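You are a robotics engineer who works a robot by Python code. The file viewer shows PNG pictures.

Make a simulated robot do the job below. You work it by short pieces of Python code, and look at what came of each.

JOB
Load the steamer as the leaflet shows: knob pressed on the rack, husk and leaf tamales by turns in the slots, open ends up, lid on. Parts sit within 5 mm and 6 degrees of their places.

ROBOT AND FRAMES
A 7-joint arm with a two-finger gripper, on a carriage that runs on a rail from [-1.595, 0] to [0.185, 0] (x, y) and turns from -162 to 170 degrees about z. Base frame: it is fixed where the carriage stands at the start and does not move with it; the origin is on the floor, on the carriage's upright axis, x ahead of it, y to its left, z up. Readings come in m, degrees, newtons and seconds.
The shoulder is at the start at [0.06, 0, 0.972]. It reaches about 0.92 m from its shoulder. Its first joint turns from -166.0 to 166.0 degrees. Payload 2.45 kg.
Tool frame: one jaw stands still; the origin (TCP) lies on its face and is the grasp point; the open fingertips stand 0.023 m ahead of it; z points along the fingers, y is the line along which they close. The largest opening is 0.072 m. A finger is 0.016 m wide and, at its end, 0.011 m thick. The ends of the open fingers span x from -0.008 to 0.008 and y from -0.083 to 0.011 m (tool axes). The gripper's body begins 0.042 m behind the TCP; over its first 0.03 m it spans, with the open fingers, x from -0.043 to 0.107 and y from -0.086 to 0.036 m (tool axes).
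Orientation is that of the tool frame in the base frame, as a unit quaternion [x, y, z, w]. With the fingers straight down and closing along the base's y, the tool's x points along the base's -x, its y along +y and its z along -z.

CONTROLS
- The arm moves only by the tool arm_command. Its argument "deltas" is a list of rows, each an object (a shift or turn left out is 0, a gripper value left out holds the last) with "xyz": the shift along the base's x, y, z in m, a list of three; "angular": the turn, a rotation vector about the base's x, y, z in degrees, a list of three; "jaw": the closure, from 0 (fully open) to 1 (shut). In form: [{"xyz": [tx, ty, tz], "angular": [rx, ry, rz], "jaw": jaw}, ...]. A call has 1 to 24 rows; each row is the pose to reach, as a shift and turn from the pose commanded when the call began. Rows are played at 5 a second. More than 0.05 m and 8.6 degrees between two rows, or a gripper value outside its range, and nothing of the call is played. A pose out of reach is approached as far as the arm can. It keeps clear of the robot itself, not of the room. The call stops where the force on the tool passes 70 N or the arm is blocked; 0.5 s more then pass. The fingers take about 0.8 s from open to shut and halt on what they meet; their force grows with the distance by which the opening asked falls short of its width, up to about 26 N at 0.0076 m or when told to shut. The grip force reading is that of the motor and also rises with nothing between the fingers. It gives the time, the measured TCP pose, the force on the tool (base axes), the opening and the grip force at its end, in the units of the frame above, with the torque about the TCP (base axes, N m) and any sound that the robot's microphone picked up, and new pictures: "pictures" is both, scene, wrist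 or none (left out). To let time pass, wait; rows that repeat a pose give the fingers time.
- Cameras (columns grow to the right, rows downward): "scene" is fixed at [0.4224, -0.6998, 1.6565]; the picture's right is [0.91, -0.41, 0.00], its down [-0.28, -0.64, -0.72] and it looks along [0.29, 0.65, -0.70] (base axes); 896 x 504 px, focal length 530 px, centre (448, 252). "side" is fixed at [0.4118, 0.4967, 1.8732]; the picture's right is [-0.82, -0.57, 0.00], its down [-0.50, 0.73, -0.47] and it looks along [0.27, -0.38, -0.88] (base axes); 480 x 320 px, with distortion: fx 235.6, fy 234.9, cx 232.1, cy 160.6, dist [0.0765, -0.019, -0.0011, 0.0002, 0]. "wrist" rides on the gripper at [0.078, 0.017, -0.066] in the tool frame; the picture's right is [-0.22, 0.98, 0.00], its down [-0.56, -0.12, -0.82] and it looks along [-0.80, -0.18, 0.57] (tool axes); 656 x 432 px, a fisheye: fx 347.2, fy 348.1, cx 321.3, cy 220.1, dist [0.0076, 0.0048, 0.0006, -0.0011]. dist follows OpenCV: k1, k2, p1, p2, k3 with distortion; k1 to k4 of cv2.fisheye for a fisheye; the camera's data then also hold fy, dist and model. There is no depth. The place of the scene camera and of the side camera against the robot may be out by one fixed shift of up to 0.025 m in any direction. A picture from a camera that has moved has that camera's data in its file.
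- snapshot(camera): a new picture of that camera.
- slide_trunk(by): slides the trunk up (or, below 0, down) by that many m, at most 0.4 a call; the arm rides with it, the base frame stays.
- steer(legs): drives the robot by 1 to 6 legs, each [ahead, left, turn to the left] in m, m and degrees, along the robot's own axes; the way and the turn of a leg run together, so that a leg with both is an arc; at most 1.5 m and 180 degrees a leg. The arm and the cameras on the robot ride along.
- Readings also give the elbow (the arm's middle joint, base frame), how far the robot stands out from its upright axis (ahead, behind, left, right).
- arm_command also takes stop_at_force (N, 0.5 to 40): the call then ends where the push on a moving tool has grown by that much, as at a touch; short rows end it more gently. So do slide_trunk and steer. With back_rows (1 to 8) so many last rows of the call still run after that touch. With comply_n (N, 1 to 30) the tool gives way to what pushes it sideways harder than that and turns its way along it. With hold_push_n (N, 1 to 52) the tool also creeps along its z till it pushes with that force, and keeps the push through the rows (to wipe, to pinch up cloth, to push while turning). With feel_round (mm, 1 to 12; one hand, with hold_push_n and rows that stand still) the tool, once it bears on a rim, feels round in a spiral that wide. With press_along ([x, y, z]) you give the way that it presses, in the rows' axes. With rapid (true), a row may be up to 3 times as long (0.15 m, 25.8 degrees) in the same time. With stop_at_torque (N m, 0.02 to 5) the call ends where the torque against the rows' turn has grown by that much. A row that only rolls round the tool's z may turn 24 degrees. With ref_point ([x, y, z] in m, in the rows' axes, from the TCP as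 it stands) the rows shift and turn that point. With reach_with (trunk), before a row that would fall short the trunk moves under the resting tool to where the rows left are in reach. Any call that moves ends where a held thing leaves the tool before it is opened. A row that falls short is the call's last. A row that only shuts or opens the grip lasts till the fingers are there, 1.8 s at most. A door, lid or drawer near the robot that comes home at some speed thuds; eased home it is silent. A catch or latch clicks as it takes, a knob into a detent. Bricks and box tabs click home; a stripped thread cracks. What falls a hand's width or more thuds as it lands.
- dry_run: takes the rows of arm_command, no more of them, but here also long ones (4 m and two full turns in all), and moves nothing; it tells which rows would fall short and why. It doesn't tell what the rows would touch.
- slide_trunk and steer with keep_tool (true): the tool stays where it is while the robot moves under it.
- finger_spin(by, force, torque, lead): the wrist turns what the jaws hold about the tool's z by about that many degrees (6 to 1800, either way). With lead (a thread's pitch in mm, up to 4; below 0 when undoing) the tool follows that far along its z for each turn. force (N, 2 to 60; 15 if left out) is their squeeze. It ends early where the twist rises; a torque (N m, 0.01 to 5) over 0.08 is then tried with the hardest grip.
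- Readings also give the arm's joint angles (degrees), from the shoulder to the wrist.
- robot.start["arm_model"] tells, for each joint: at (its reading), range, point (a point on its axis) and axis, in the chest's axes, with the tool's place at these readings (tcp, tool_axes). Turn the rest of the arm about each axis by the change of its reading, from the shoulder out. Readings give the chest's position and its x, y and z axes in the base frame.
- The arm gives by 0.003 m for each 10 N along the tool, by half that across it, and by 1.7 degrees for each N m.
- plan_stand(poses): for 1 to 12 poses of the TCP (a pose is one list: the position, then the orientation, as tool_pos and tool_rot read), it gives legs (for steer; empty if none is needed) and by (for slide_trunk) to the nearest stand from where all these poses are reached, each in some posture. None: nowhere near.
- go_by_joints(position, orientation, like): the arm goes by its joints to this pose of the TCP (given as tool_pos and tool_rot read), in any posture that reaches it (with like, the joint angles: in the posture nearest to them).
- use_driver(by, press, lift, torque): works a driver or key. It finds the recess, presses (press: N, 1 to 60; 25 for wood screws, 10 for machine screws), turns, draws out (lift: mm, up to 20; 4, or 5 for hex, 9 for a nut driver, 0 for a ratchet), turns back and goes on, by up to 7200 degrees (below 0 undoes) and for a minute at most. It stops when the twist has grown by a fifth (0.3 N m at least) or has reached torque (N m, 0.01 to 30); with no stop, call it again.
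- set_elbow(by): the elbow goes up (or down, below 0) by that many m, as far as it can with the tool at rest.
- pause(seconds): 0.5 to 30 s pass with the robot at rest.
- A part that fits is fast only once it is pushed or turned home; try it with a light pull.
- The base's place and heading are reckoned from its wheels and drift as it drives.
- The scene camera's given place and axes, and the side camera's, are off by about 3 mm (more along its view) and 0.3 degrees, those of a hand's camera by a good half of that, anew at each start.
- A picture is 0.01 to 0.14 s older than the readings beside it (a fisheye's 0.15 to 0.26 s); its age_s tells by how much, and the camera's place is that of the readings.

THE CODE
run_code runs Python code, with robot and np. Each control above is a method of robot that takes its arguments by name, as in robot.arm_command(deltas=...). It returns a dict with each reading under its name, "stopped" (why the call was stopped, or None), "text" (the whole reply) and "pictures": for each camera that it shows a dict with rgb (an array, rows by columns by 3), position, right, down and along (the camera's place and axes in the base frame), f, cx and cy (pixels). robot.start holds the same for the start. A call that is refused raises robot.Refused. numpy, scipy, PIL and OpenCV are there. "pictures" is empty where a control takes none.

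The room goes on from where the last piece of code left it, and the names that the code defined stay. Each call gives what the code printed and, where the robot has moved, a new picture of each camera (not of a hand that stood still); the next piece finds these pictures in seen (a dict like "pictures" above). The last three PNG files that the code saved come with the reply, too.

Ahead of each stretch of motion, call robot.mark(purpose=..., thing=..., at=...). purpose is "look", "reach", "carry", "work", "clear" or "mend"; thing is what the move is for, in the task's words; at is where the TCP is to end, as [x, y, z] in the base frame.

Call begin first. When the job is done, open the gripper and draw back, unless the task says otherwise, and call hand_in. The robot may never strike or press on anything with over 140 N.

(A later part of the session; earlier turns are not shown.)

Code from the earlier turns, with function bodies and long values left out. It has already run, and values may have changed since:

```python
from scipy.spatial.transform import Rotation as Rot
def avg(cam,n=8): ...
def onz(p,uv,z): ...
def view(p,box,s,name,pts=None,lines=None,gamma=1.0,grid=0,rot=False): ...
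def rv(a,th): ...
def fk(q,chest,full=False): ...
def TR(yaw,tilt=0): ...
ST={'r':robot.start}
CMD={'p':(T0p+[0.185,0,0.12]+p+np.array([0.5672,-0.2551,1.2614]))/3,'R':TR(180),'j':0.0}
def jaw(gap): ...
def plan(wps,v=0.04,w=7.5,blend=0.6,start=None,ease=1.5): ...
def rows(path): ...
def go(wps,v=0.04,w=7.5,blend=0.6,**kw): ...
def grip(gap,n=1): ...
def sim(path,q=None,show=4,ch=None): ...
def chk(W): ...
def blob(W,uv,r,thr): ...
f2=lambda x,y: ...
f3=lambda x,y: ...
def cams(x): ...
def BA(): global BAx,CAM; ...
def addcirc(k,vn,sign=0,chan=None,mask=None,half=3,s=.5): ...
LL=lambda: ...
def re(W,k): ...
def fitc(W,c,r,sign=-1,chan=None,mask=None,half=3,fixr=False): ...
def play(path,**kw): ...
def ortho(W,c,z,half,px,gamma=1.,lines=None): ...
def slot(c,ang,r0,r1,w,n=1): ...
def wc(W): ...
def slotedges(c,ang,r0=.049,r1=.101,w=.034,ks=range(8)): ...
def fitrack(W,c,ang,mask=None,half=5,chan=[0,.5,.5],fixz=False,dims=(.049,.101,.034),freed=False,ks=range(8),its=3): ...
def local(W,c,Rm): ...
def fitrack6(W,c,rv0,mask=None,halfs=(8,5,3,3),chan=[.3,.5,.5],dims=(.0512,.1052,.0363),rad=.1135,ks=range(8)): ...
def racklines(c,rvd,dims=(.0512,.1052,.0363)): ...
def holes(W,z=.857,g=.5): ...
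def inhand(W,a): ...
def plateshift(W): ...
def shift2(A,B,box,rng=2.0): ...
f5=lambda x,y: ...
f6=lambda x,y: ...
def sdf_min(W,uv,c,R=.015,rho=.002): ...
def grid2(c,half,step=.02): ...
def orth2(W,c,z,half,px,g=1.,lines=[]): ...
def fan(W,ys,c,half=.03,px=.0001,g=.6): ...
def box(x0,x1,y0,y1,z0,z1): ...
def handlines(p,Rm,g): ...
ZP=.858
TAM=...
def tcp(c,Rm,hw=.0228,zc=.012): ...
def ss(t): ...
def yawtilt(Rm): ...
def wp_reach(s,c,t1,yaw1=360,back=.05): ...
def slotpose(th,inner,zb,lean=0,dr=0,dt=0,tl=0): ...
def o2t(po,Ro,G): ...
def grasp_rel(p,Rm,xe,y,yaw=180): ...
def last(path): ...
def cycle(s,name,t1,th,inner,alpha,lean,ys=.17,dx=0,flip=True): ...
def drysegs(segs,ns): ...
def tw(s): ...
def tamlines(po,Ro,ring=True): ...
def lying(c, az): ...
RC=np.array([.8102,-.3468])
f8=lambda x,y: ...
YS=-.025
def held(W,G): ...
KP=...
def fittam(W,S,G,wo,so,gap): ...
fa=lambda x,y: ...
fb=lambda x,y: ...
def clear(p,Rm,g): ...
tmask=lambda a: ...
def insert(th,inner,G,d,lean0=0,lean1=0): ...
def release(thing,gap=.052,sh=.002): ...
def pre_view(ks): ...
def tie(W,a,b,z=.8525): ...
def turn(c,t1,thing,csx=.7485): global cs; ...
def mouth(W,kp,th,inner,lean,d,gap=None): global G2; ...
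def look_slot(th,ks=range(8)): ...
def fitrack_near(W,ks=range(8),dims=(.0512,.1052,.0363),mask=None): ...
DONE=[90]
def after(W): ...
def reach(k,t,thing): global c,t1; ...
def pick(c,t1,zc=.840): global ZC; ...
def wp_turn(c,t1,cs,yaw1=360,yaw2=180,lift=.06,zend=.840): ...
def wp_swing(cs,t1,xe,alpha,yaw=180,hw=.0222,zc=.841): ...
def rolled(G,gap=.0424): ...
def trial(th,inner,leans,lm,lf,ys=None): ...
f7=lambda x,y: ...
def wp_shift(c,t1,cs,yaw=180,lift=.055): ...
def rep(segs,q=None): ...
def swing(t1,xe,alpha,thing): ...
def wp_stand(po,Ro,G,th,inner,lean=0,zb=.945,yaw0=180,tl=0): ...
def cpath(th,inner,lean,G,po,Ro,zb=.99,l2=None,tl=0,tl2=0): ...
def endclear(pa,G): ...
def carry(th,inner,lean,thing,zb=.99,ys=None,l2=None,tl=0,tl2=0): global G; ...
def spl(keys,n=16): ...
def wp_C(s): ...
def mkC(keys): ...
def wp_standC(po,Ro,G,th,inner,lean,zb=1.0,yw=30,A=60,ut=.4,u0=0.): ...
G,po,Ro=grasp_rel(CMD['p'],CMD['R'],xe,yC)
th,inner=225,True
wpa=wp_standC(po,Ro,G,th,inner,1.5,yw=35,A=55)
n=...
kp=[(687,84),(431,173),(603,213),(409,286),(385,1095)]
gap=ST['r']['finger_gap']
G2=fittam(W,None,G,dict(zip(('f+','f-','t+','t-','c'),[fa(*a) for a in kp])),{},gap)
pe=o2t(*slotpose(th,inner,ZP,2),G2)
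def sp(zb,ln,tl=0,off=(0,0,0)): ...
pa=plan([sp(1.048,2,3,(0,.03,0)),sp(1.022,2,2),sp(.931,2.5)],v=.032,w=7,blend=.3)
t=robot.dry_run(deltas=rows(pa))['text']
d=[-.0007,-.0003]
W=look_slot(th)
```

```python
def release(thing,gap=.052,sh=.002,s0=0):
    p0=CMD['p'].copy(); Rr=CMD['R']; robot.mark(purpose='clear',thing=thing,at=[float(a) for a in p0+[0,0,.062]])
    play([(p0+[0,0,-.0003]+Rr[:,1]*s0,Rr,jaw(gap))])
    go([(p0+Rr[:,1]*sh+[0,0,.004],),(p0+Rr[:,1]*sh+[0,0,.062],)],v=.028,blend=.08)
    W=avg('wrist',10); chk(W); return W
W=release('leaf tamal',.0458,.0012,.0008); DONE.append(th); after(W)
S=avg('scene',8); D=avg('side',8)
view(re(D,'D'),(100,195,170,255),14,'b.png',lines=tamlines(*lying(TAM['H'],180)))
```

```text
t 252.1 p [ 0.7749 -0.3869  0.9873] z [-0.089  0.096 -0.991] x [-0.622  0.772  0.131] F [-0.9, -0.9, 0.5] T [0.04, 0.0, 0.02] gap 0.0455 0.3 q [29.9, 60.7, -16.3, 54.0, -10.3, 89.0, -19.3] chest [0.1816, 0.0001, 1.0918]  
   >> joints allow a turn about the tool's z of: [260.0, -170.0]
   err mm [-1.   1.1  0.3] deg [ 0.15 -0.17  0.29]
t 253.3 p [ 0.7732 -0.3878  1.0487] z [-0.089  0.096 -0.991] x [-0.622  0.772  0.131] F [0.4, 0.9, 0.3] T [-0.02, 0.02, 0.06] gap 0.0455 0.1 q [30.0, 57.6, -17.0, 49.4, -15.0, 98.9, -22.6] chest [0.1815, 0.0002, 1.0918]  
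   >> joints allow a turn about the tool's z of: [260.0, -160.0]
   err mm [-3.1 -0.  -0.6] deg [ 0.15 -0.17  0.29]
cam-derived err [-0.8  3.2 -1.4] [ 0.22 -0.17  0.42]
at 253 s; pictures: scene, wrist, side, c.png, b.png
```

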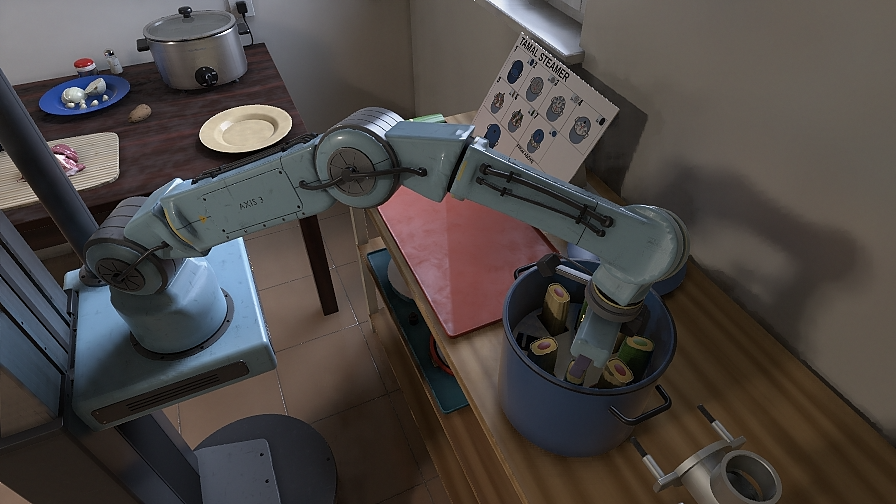

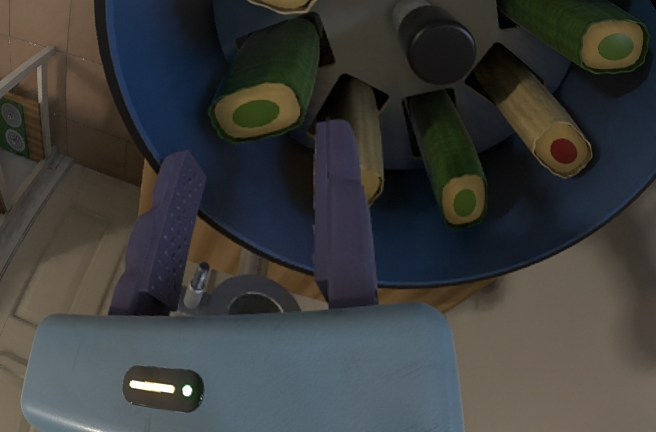

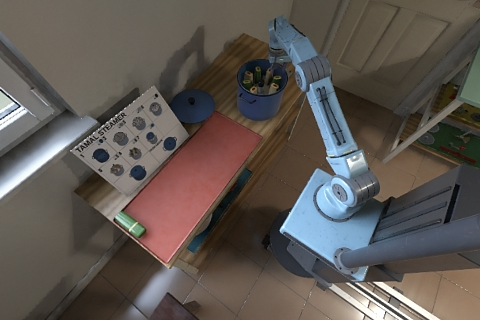

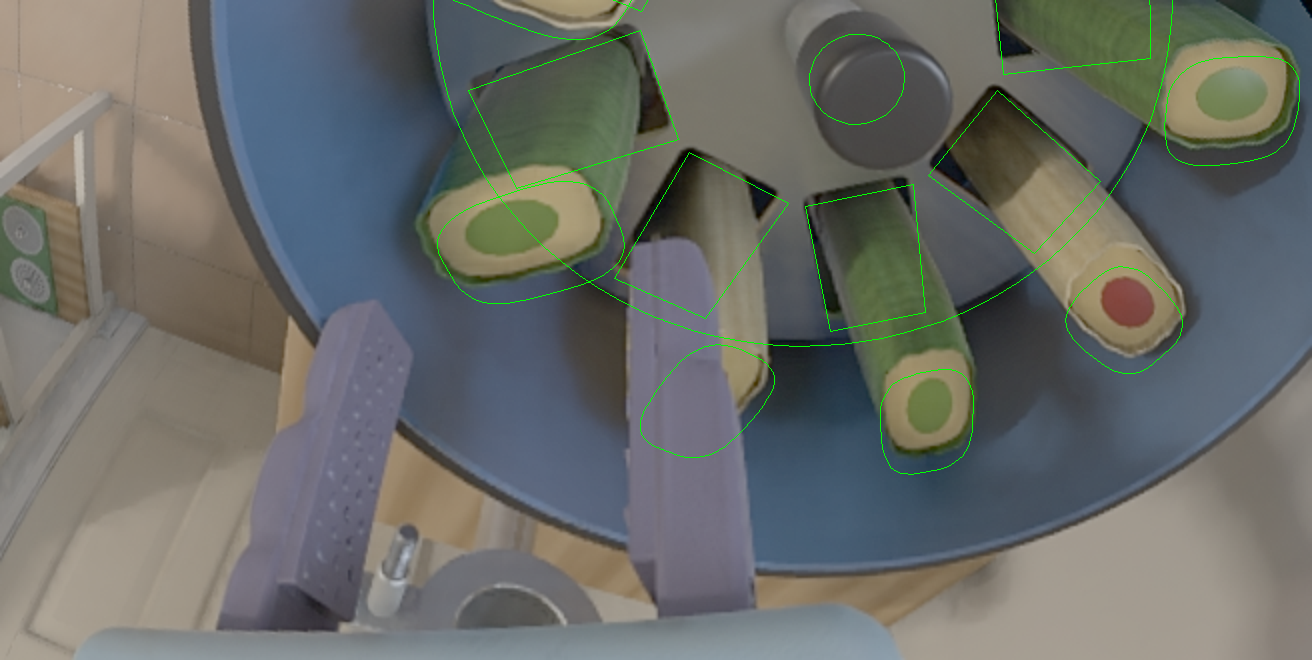

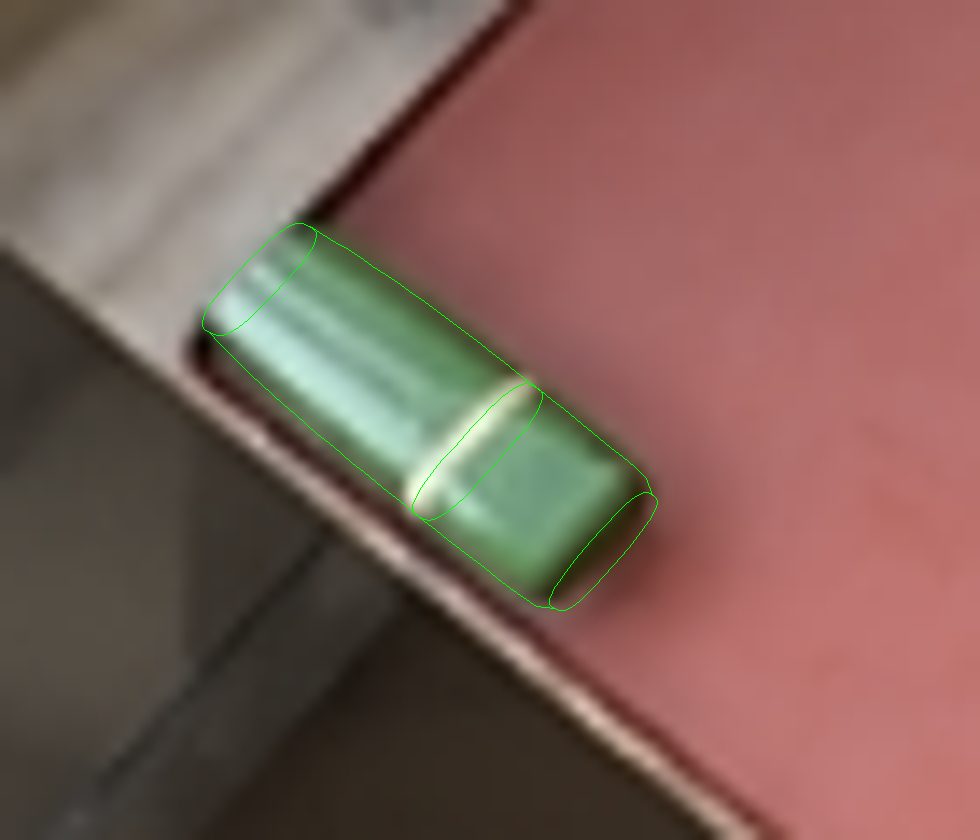

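```python
W7=W
x,n,md=fitrack_near(wc(W),range(8)); print(x,n,md)
def tops(W,x,pts,dz=.0775):
    for t,uv in pts.items():
        Q=onz(wc(W),np.array([f3(*uv)]),x[2]+dz)[0]; a=np.radians(t+x[3]); dd=(Q-x[:3])[:2]
        print(t,'dr,dt',round((dd@[np.cos(a),np.sin(a)]-.078)*1000,1),round(dd@[-np.sin(a),np.cos(a)]*1000,1))
print(KP)
tops(W,x,{225:(512,227),315:(929,405),0:(1127,301),45:(1232,93)},.076)
LL=[tamlines(*slotpose(t,False,.857))[-1]+(x[:3]-np.r_[RC,.923]) for t in DONE]+racklines(x[:3],[0,0,x[3]])
view(wc(W),(0,0,656,330),2,'c.png',lines=LL,gamma=.5)
for t1_,dx in ((46,-.015),(48,-.012),(50,-.01),(52,0),(44,-.02),(50,-.015)):
    cc=np.array([.8965+dx,.5405]); Rp=TR(0,t1_)
    low=min((Rp@[sx*.008,0,.011])[2] for sx in(-1,1)); zc=.8358-low
    pa=plan(wp_reach(CMD,cc,t1_,back=.04),v=.045,w=8.5,ease=1.); pb=plan([(tcp([*cc,.864],Rp,.0272),Rp),(tcp([*cc,zc],Rp,.0233),)],v=.02,start=last(pa))
    print(t1_,dx,'zc',zc); rep([pa,pb]); drysegs([pa,pb],[20,2])
```

```text
[ 0.8073 -0.3449  0.9224  0.0415] 47 0.06933515241055316
{'f+': [0.0148, 0.0175, -0.006], 'f-': [0.0148, -0.0175, -0.006], 't+': [0.0148, 0.011, -0.0495], 't-': [0.0148, -0.011, -0.0495], 'c': [0, 0, -0.1425]}
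225 dr,dt 1.8 -0.9
315 dr,dt -1.6 1.8
0 dr,dt -0.6 2.0
45 dr,dt 1.1 -0.1
46 -0.015 zc 0.8491959604777581
   29 end [ -43.   79.   10.   39.  -79.   50. -108.] min [  39.  -79.   50. -108.] max [ 91. -15.  96. -24.] err 0.0 step 8.0
   4 end [ -44.   86.   11.   29.  -77.   52. -113.] min [  29.  -78.   51. -113.] max [  38.  -77.   52. -109.] err 0.0 step 4.0
would fall short: row 16, 17, 18, 19, 20, 21, 22 (row 16: joint 2, 7 at its end (1 is at the shoulder); short by 0.003 m and 20.0 degrees; another posture of the arm reaches the last pose; with reach_with the robot looks for a place from which the rows are in reach)
48 -0.012 zc 0.8491055952737666
   29 end [ -44.   79.    9.   40.  -80.   49. -105.] min [  40.  -81.   49. -105.] max [ 90. -15.  96. -24.] err 0.0 step 7.0
   4 end [ -44.   86.   10.   29.  -79.   51. -110.] min [  29.  -80.   50. -110.] max [  39.  -79.   51. -105.] err 0.0 step 4.0
would fall short: row 16, 17, 18, 19, 20, 21, 22 (row 16: joint 2, 7 at its end (1 is at the shoulder); short by 0.003 m and 21.0 degrees; another posture of the arm reaches the last pose; with reach_with the robot looks for a place from which the rows are in reach)
50 -0.01 zc 0.8489990192515038
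   29 end [ -44.   79.    7.   41.  -83.   48. -101.] min [  41.  -83.   48. -101.] max [ 90. -15.  96. -24.] err 0.0 step 7.0
   4 end [ -44.   86.    9.   30.  -81.   50. -107.] min [  30.  -82.   49. -107.] max [  39.  -81.   50. -102.] err 0.0 step 4.0
would fall short: row 16, 17, 18, 19, 20, 21, 22 (row 16: joint 2, 7 at its end (1 is at the shoulder); short by 0.003 m and 22.0 degrees; another posture of the arm reaches the last pose; with reach_with the robot looks for a place from which the rows are in reach)
52 0 zc 0.848876362257436
   29 end [ -44.   81.    6.   38.  -83.   48. -101.] min [  38.  -84.   48. -101.] max [ 89. -15.  96. -24.] err 0.0 step 7.0
   4 end [ -44.   89.    8.   24.  -81.   51. -109.] min [  24.  -83.   49. -109.] max [  36.  -81.   51. -102.] err 0.0 step 5.0
would fall short: row 16, 17, 18, 19, 20, 21, 22 (row 16: joint 2, 7 at its end (1 is at the shoulder); short by 0.003 m and 24.0 degrees; another posture of the arm reaches the last pose; with reach_with the robot looks for a place from which the rows are in reach)
44 -0.02 zc 0.8492700047673971
   29 end [ -43.   78.   11.   40.  -77.   51. -110.] min [  40.  -78.   51. -110.] max [ 92. -15.  96. -24.] err 0.0 step 8.0
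   4 end [ -43.   85.   12.   30.  -76.   53. -115.] min [  30.  -77.   51. -115.] max [  39.  -76.   53. -111.] err 0.0 step 4.0
would fall short: row 16, 17, 18, 19, 20, 21, 22 (row 16: joint 2, 7 at its end (1 is at the shoulder); short by 0.003 m and 18.0 degrees; another posture of the arm reaches the last pose; with reach_with the robot looks for a place from which the rows are in reach)
50 -0.015 zc 0.8489990192515038
   29 end [-45.  78.   7.  43. -83.  48. -99.] min [ 43. -84.  48. -99.] max [ 91. -15.  96. -24.] err 0.0 step 8.0
   4 end [ -45.   85.    8.   33.  -82.   49. -104.] min [  33.  -83.   48. -104.] max [  42.  -82.   49. -100.] err 0.0 step 4.0
would fall short: row 16, 17, 18, 19, 20, 21, 22 (row 16: joint 2, 7 at its end (1 is at the shoulder); short by 0.003 m and 22.0 degrees; another posture of the arm reaches the last pose; with reach_with the robot looks for a place from which the rows are in reach)
at 253 s; pictures: scene, wrist, side, c.png
```

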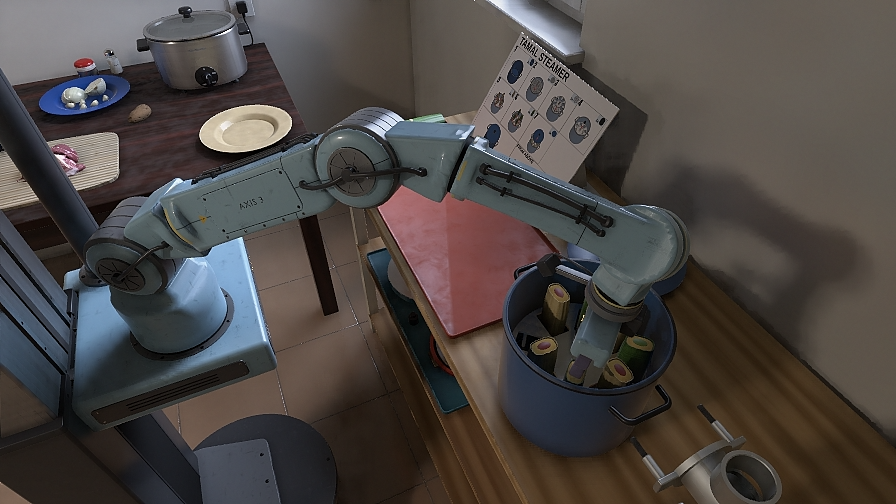

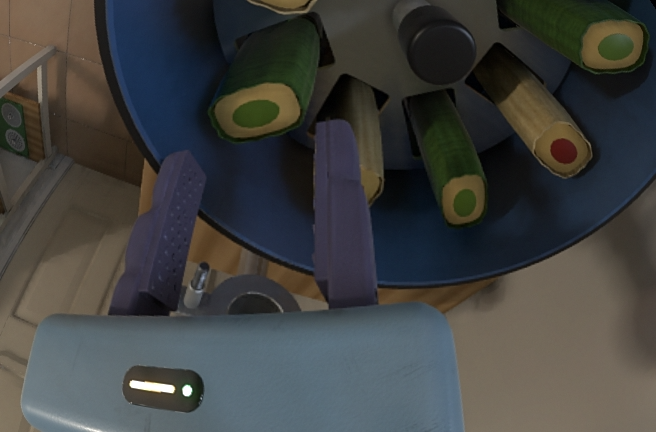

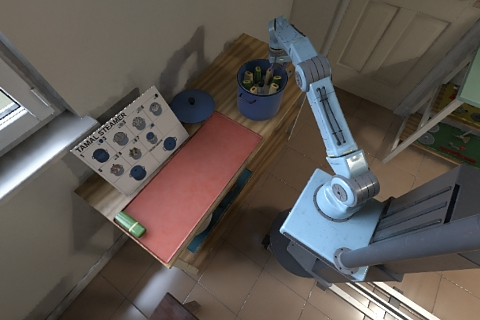

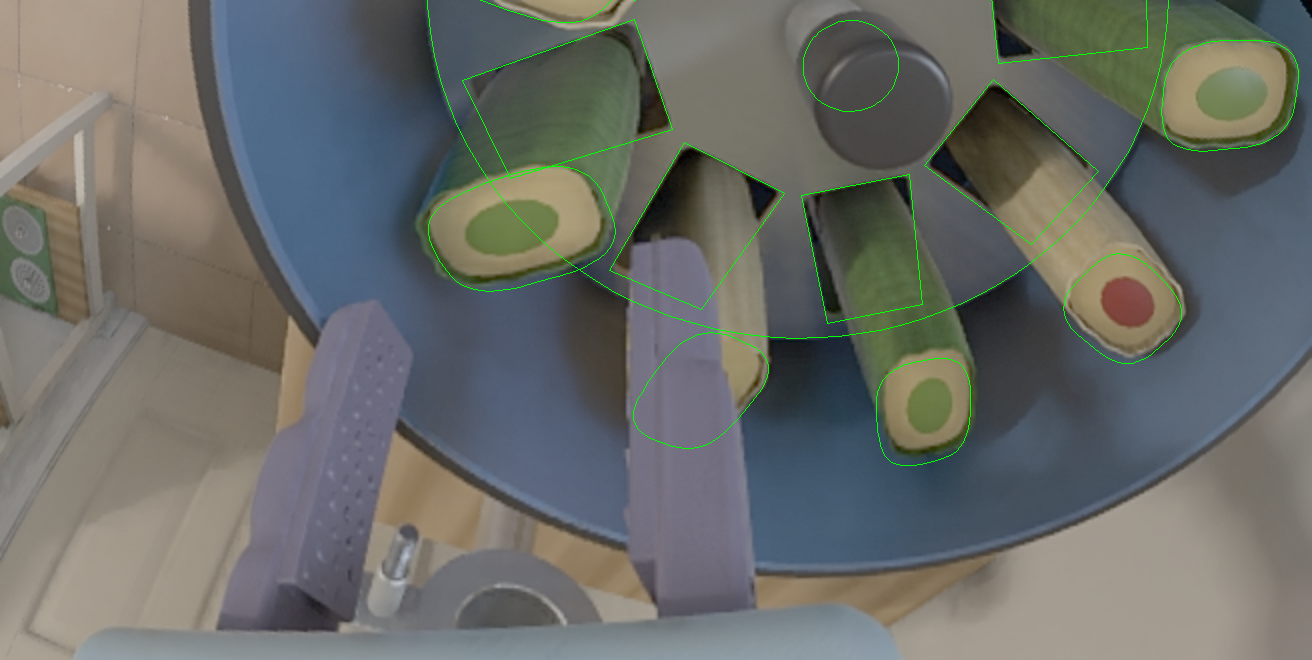

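```python
def rows(path):
    out=[]; prev=np.zeros(3)
    for p,Rm,j in path:
        a=np.degrees(Rot.from_matrix(Rm@CMD['R'].T).as_rotvec()); n=np.linalg.norm(a)
        if n>1e-6:
            b=a/n*(n-360)
            if np.linalg.norm(b-prev)<np.linalg.norm(a-prev): a=b
        prev=a; out.append({'xyz':[float(x) for x in p-CMD['p']],'angular':[float(x) for x in a],'jaw':j})
    return out
def TRr(yaw,t,ro): return rv([0,0,1],np.radians(yaw))@rv([1,0,0],np.radians(ro))@TR(0,t)
def tips(p,Rm,g):
    f=[p+Rm@[sx*.008,y,.023] for sx in(-1,1) for y in(0,.011)]; m=[p+Rm@[sx*.008,-g-y,.023] for sx in(-1,1) for y in(0,.011)]
    return min(a[2] for a in f).round(4),np.array(sorted(m,key=lambda a:a[2])[:2])[:,1:].round(4).tolist()
def wp_reachH(s,pre,t1,ro):
    y0,t0=yawtilt(s['R']); p0=s['p']; out=[]
    for u in np.linspace(0,1,13)[1:]:
        p=p0+(pre-p0)*u; p[0]-=.04*np.sin(np.pi*u); p[2]=p0[2]+(pre[2]-p0[2])*ss((u-.3)/.75)/ss(.7/.75)+.03*np.sin(np.pi*min(1,u/.5))
        out.append((p,TRr(y0+(360-y0)*u,t0+(t1-t0)*ss((u-.2)/.8),ro*ss((u-.4)/.6)),.056))
    return out
for t1_,ro,dx,up in ((46,0,-.015,.0112),(42,8,-.012,.007),(38,10,-.012,.006),(42,10,-.005,.006),(35,12,-.012,.005)):
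    cc=np.array([.8965+dx,.5405,.838]); Rp=TRr(0,t1_,ro); upv=rv([1,0,0],np.radians(ro))@[0,0,1]
    pgH=tcp(cc+upv*up,Rp,.0235); preH=tcp(cc+upv*.042,Rp,.0272)-Rp[:,2]*.01
    pa=plan(wp_reachH(CMD,preH,t1_,ro),v=.048,w=10.7,ease=1.); pb=plan([(pgH,Rp)],v=.02,start=last(pa))
    print(t1_,ro,dx,tips(pgH,Rp,.056),tips(pgH,Rp,.045)); rep([pa,pb]); drysegs([pa,pb],[20,2])
```

```text
46 0 -0.015 (0.8358, [[0.573, 0.8358], [0.584, 0.8358]]) (0.8358, [[0.562, 0.8358], [0.573, 0.8358]])
   24 end [ -43.   79.   10.   39.  -78.   51. -109.] min [  39.  -79.   51. -109.] max [ 88. -15.  96. -25.] err 0.0 step 8.0
   4 end [ -44.   86.   11.   29.  -77.   52. -113.] min [  29.  -78.   51. -113.] max [  38.  -77.   52. -109.] err 0.0 step 4.0
every row is in reach
42 8 -0.012 (0.8267, [[0.5736, 0.8361], [0.5845, 0.8376]]) (0.8267, [[0.5627, 0.8345], [0.5736, 0.8361]])
   23 end [ -39.   76.   14.   45.  -76.   42. -103.] min [  45.  -77.   42. -103.] max [ 88. -15.  95. -25.] err 0.0 step 10.0
   4 end [ -40.   84.   15.   34.  -74.   44. -107.] min [  34.  -75.   42. -107.] max [  44.  -74.   44. -103.] err 0.0 step 4.0
every row is in reach
38 10 -0.012 (0.8245, [[0.5738, 0.8362], [0.5847, 0.8381]]) (0.8245, [[0.563, 0.8343], [0.5738, 0.8362]])
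   23 end [ -37.   76.   18.   44.  -71.   42. -108.] min [  44.  -74.   42. -108.] max [ 89. -15.  96. -25.] err 0.0 step 12.0
   4 end [ -39.   84.   19.   33.  -70.   44. -114.] min [  33.  -71.   43. -114.] max [  43.  -70.   44. -109.] err 0.0 step 5.0
every row is in reach
42 10 -0.005 (0.8246, [[0.5738, 0.8362], [0.5846, 0.8381]]) (0.8246, [[0.563, 0.8343], [0.5738, 0.8362]])
   23 end [ -38.   76.   14.   45.  -75.   40. -102.] min [  45.  -77.   40. -102.] max [ 88. -15.  96. -25.] err 0.0 step 11.0
   4 end [ -39.   85.   16.   33.  -74.   42. -108.] min [  33.  -75.   40. -108.] max [  44.  -74.   42. -102.] err 0.0 step 5.0
every row is in reach
35 12 -0.012 (0.8224, [[0.5741, 0.8363], [0.5848, 0.8386]]) (0.8224, [[0.5633, 0.8341], [0.5741, 0.8363]])
   23 end [ -35.   76.   21.   44.  -69.   42. -112.] min [  44.  -71.   42. -112.] max [ 89. -15.  96. -25.] err 0.0 step 13.0
   4 end [ -37.   85.   22.   31.  -67.   45. -118.] min [  31.  -68.   42. -118.] max [  43.  -67.   45. -113.] err 0.0 step 5.0
every row is in reach
at 253 s; pictures: scene, wrist, side
```

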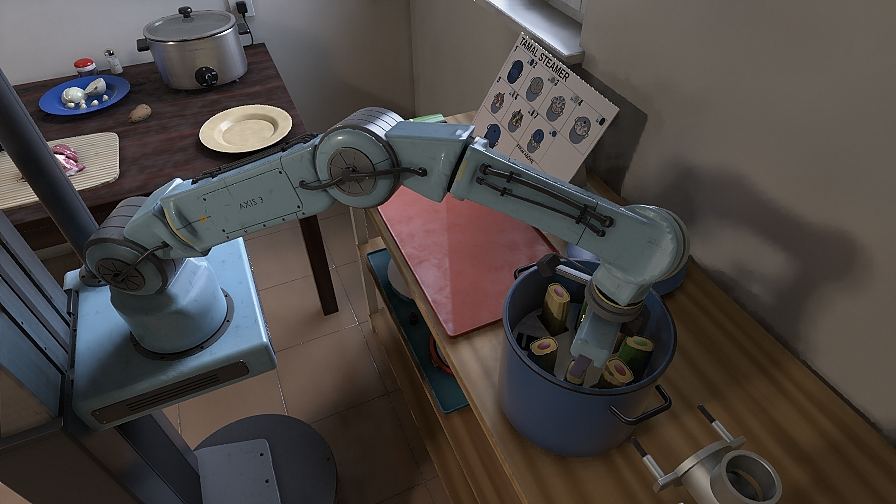

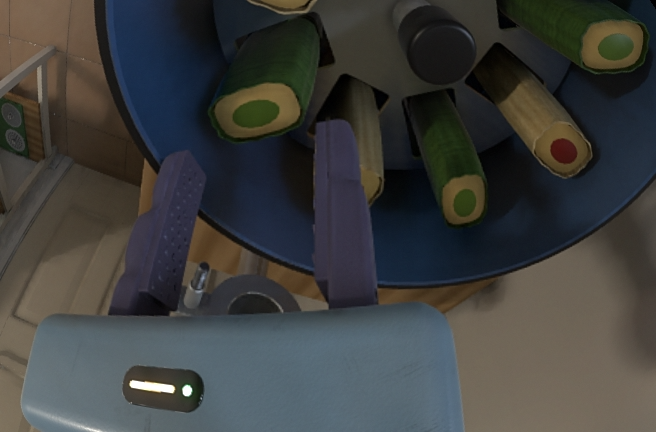

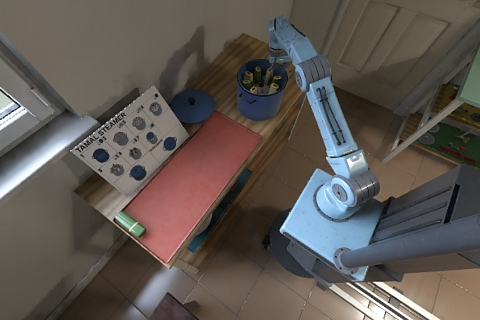

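```python
t1,ro,dx,up=42,7,-.010,.0078
cc=np.array([.8965+dx,.5405,.838]); Rp=TRr(0,t1,ro); upv=rv([1,0,0],np.radians(ro))@[0,0,1]
pgH=tcp(cc+upv*up,Rp,.0235); preH=tcp(cc+upv*.044,Rp,.0272)-Rp[:,2]*.008
print(tips(pgH,Rp,.055),tips(preH,Rp,.055))
pa=plan(wp_reachH(CMD,preH,t1,ro),v=.047,w=10.5,ease=1.2); print(len(pa)); assert len(pa)<=24
for p,Rm,j in pa[-5:]: print(p.round(3),tips(p,Rm,.056)[0])
t=robot.dry_run(deltas=rows(pa))['text']; assert t.startswith('every')
robot.mark(purpose='reach',thing='leaf tamal',at=[float(a) for a in pgH])
play(pa,rapid=True); TAM['H']=(.8965,.5405); W,S=pre_view('H')
```

```text
(0.8281, [[0.5725, 0.8362], [0.5834, 0.8375]]) (0.8695, [[0.5637, 0.8775], [0.5746, 0.8789]])
24
[0.84  0.371 0.92 ] 0.8959
[0.85  0.411 0.91 ] 0.886
[0.859 0.451 0.902] 0.878
[0.869 0.49  0.896] 0.8719
[0.873 0.506 0.893] 0.8695
t 258.6 p [0.8709 0.5066 0.8927] z [ 0.671  0.087 -0.736] x [ 0.742 -0.079  0.666] F [-0.4, -0.2, -0.7] T [-0.02, 0.03, 0.0] gap 0.0563 0.0 q [-39.9, 77.3, 12.9, 41.8, -73.3, 44.1, -106.9] chest [0.1816, 0.0001, 1.0919]  
   >> joints allow a turn about the tool's z of: [330.0, -60.0]
   err mm [-2.2  0.3 -0.4] deg [-0.25 -0.13  0.  ]
cam-derived err [-0.3  1.3 -0.7] [-0.3  -0.12  0.06]
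at 259 s; pictures: scene, wrist, side, a.png, b.png
```

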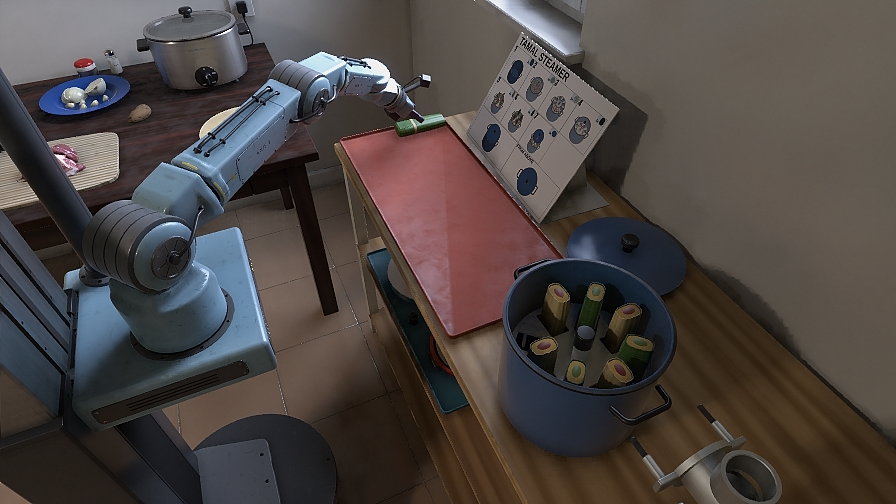

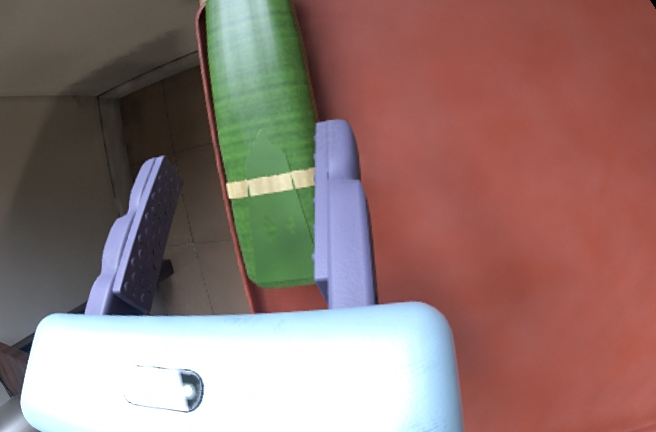

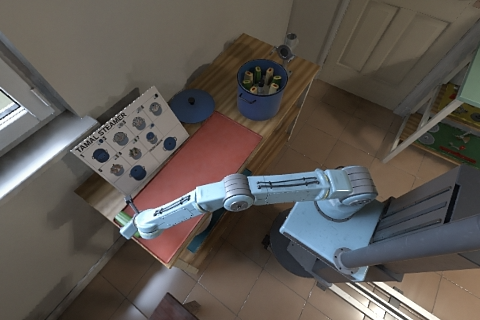

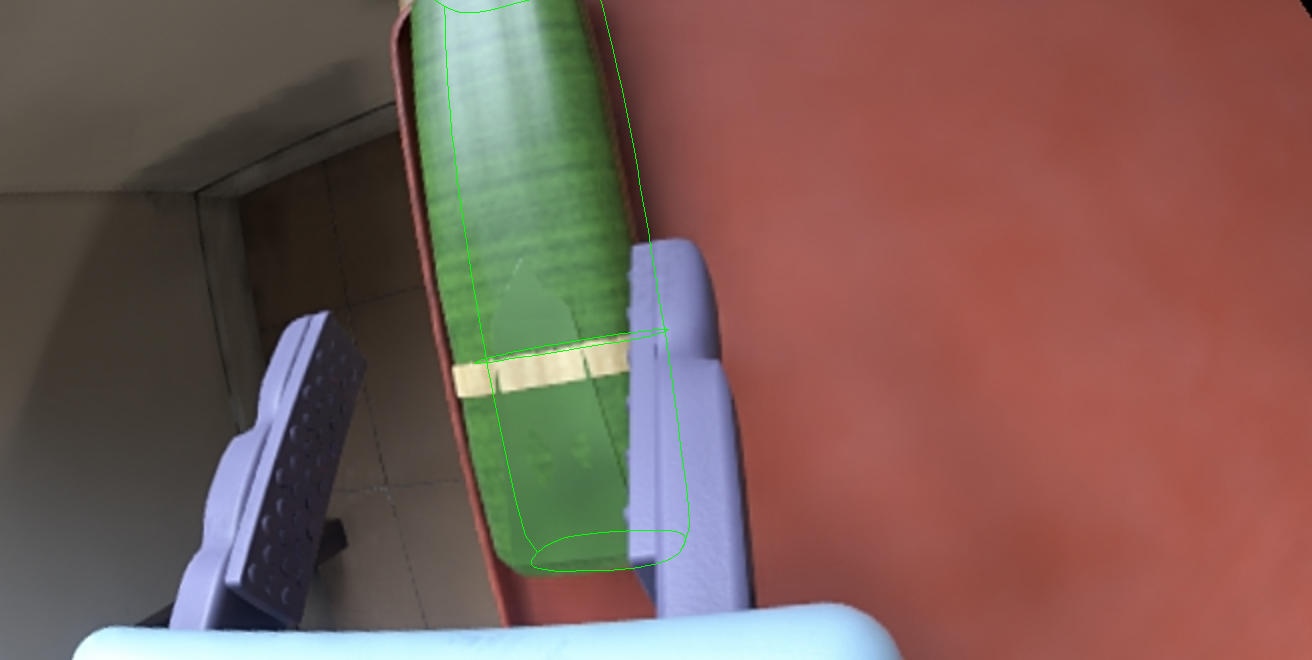

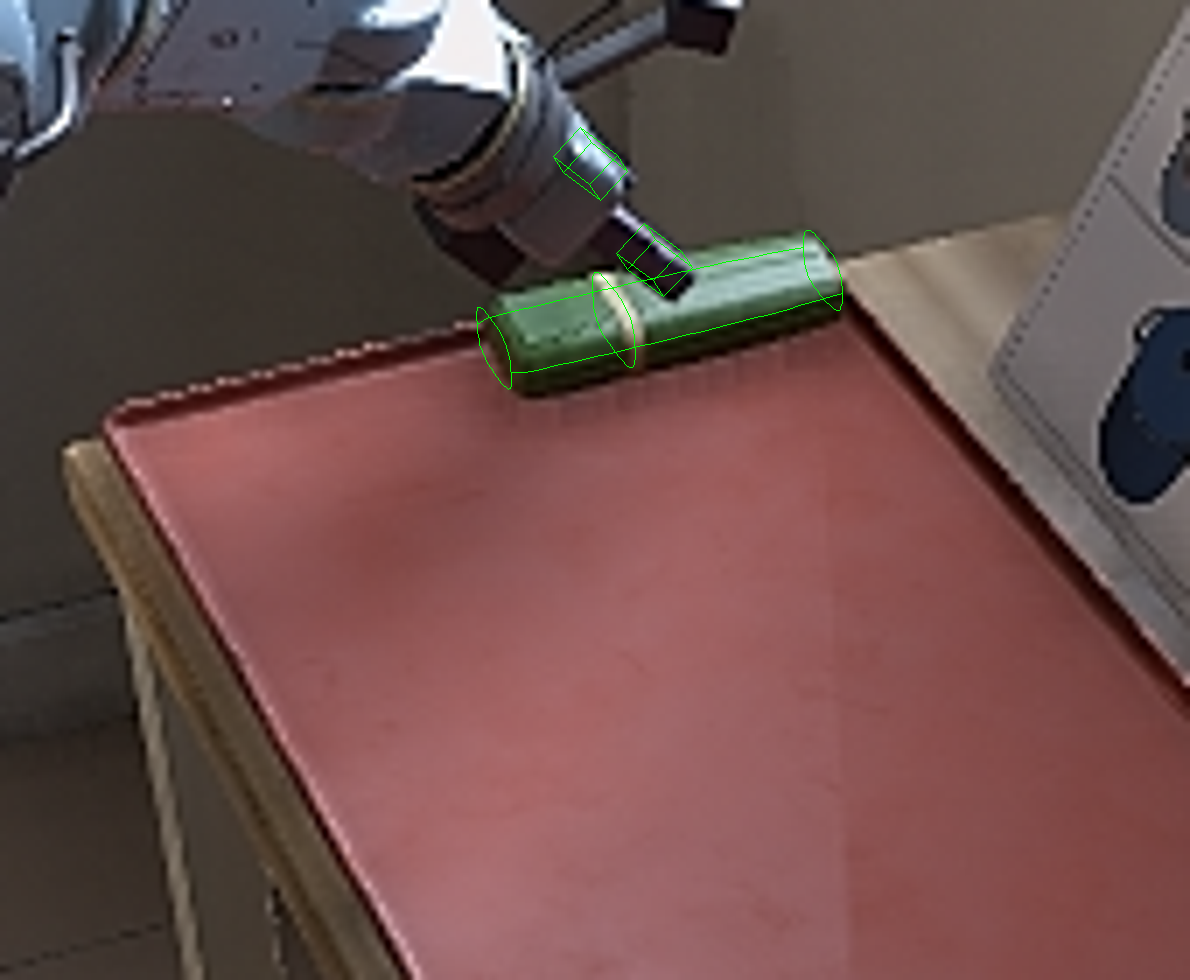

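```python
WH=W
t=tie(W,(497,377),(586,363)); print('rim',onz(wc(W),np.array([f3(447,400),f3(418,250)]),.833))
cH=np.array([t[0]+.0215,t[1]-.001]); cc=np.r_[cH+[dx,0],.838]
pgH=tcp(cc+upv*up,Rp,.0235); print(cH,pgH,tips(pgH,Rp,.054))
pb=plan([(tcp(cc+upv*.026,Rp,.0272),Rp),(tcp(cc+upv*(up+.003),Rp,.026),None,.054),(pgH,None,.053)],v=.02,blend=.25)
off=pgH-cc
def wp_turnH(csx):
    b=np.array([csx,YS,.8388]); out=[(pgH+[-.012,-.012,.04],Rp)]; a=cc+[-.012,-.012,0]
    for u in np.linspace(0,1,13)[1:]:
        p=a+(b-a)*np.sin(np.pi/2*u); p[2]=b[2]+np.interp(u,[0,.12,.5,1],[.04,.055,.055,.018]); Q=rv([0,0,1],np.radians(-180*u)); out.append((p+Q@off,Q@Rp))
    out.append((b+Q@off,Q@Rp)); return out
pc=plan(wp_turnH(.7485-dx),v=.045,w=8.55,blend=.3,ease=.8,start=last(pb)); rep([pb,pc]); drysegs([pb,pc],[2,22])
o=sim(pb+pc,show=0)
for q in o[4::2,:7]: print(fk(q,[.184,0,1.092],True)[2][5].round(3),q.round(0))
```

```text
tie [0.8726 0.5425 0.8525] w 0.0216
rim [[0.8667 0.5802 0.833 ]
 [0.9072 0.5807 0.833 ]]
[0.8941 0.5415] [0.8761 0.5162 0.8517] (0.8281, [[0.5725, 0.836], [0.5834, 0.8374]])
   4 end [ -41.   84.   14.   33.  -73.   45. -110.] min [  33.  -73.   44. -110.] max [  42.  -73.   45. -107.] err 0.0 step 4.0
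   24 end [ -7.  70. -10.  67. -28. 103. -32.] min [  42.  -78.   42. -104.] max [ 90. -28. 104. -32.] err 0.0 step 12.0
every row is in reach
[0.747 0.492 1.009] [ -40.   78.   12.   42.  -74.   43. -104.]
[0.723 0.455 1.035] [-41.  67.   4.  63. -77.  44. -83.]
[0.71  0.415 1.041] [-42.  62.  -1.  75. -77.  49. -69.]
[0.708 0.377 1.041] [-41.  59.  -3.  83. -74.  54. -60.]
[0.717 0.337 1.041] [-39.  57.  -5.  88. -69.  59. -54.]
[0.735 0.296 1.041] [-35.  56.  -6.  89. -63.  65. -51.]
[0.76  0.252 1.039] [-30.  57.  -7.  89. -58.  71. -48.]
[0.789 0.205 1.032] [-25.  58.  -8.  87. -52.  77. -46.]
[0.819 0.157 1.025] [-20.  60.  -9.  83. -46.  83. -45.]
[0.847 0.109 1.019] [-16.  63.  -9.  78. -41.  91. -42.]
[0.87  0.062 1.012] [-11.  66. -10.  73. -36.  98. -39.]
[0.887 0.022 1.003] [ -7.  68. -10.  68. -30. 104. -34.]
at 259 s; pictures: scene, wrist, side
```

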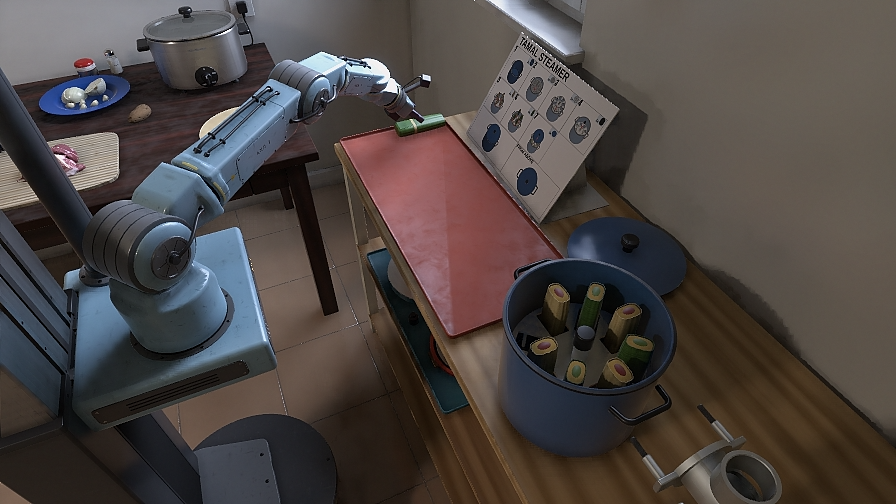

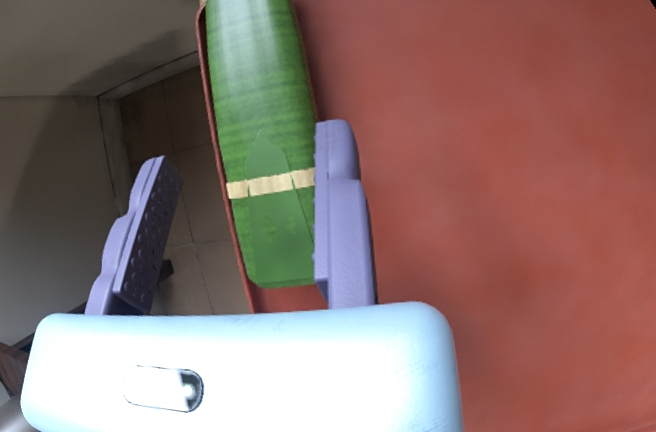

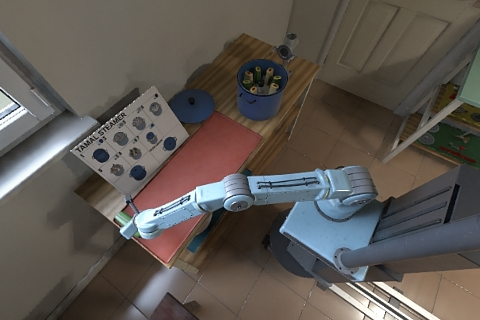

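```python
play(pb); assert np.linalg.norm(ST['r']['wrist_force'])<2.5
grip(0); print(ST['r']['finger_gap'])
W=avg('wrist',6); chk(W); view(wc(W),(0,0,656,330),2,'a.png',lines=tamlines(*lying(cH,180)))
```

```text
t 259.8 p [0.8749 0.5159 0.851 ] z [ 0.671  0.091 -0.736] x [ 0.741 -0.08   0.667] F [0.2, -0.6, 0.1] T [0.01, 0.0, 0.01] gap 0.0532 0.0 q [-41.0, 84.7, 13.5, 31.9, -72.1, 45.4, -110.5] chest [0.1816, 0.0, 1.0918]  
   >> joints allow a turn about the tool's z of: [290.0, -60.0]
   err mm [-1.2 -0.3 -0.7] deg [-0.03 -0.18  0.08]
t 260.8 p [0.8749 0.5161 0.8509] z [ 0.671  0.091 -0.736] x [ 0.741 -0.08   0.667] F [0.4, 0.0, -0.2] T [-0.02, 0.01, 0.01] gap 0.0452 25.6 q [-41.0, 84.7, 13.5, 31.9, -72.1, 45.3, -110.4] chest [0.1816, 0.0001, 1.0918]  
   >> mean force: [-0.1, -0.02, 0.08]
   >> joints allow a turn about the tool's z of: [290.0, -60.0]
   err mm [-1.2 -0.1 -0.8] deg [-0.03 -0.18  0.08]
0.0452
cam-derived err [-0.3  1.1 -0.8] [-0.08 -0.25 -0.02]
at 261 s; pictures: scene, wrist, side, a.png
```

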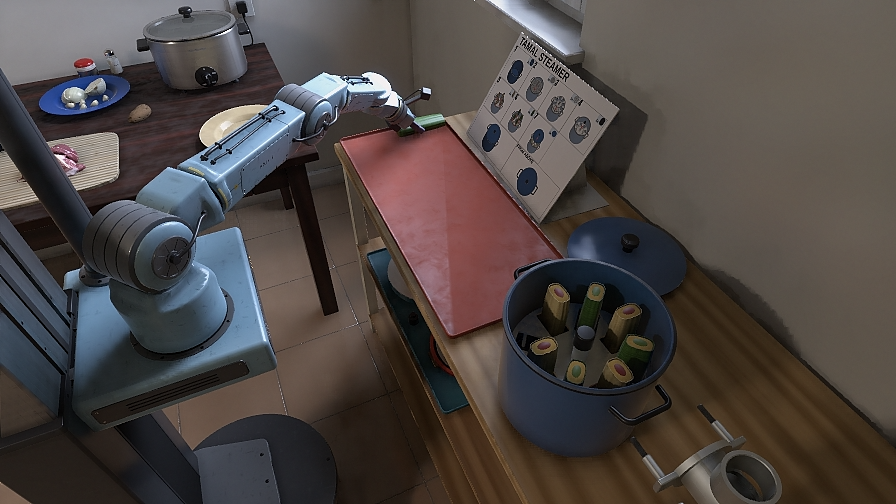

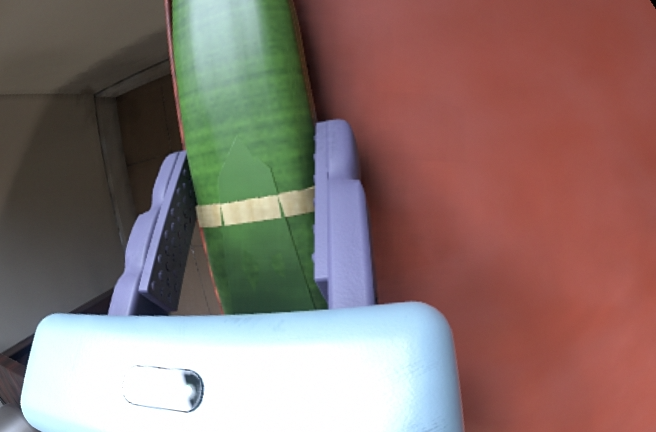

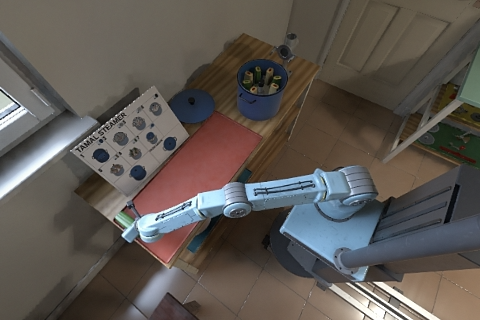

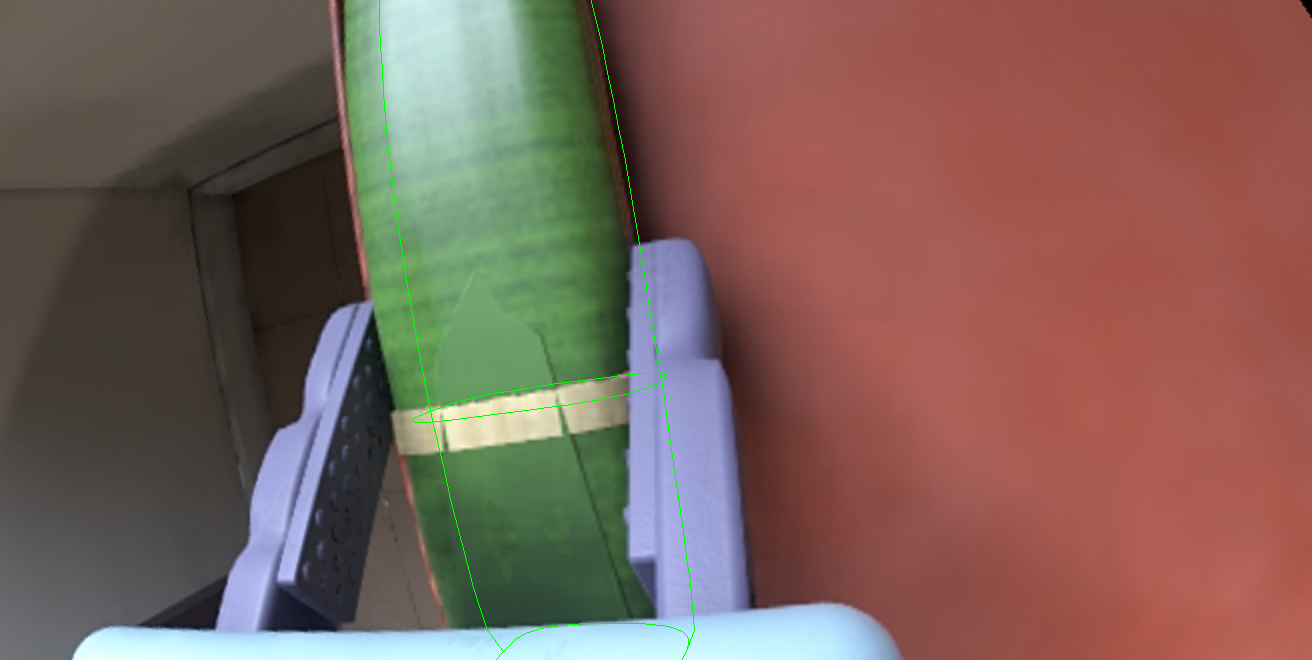

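```python
pc=plan(wp_turnH(.749-dx),v=.045,w=8.55,blend=.3,ease=.8); print(len(pc))
robot.mark(purpose='carry',thing='leaf tamal',at=[float(a) for a in pc[-1][0]])
play(pc)
W=avg('wrist',6); chk(W); S=avg('scene',3); Ls=tamlines(*lying([.751,YS],0))
view(wc(W),(0,0,656,330),2,'a.png',lines=Ls); view(re(S,'S'),(390,200,520,320),8,'b.png',lines=Ls)
```

```text
24
t 266.0 p [0.7665 0.0015 0.8509] z [-0.671 -0.094 -0.735] x [-0.741  0.079  0.667] F [-0.1, 0.3, -1.2] T [0.1, 0.01, -0.01] gap 0.0452 26.1 q [-6.1, 70.5, -9.1, 66.3, -29.5, 103.9, -31.8] chest [0.1817, 0.0, 1.0919]  
   >> joints allow a turn about the tool's z of: [280.0, -160.0]
   err mm [-0.5  1.1 -1.6] deg [-0.03  0.19  0.23]
cam-derived err [-0.2  1.9 -1.1] [0.05 0.23 0.07]
at 266 s; pictures: scene, wrist, side, a.png, b.png
```

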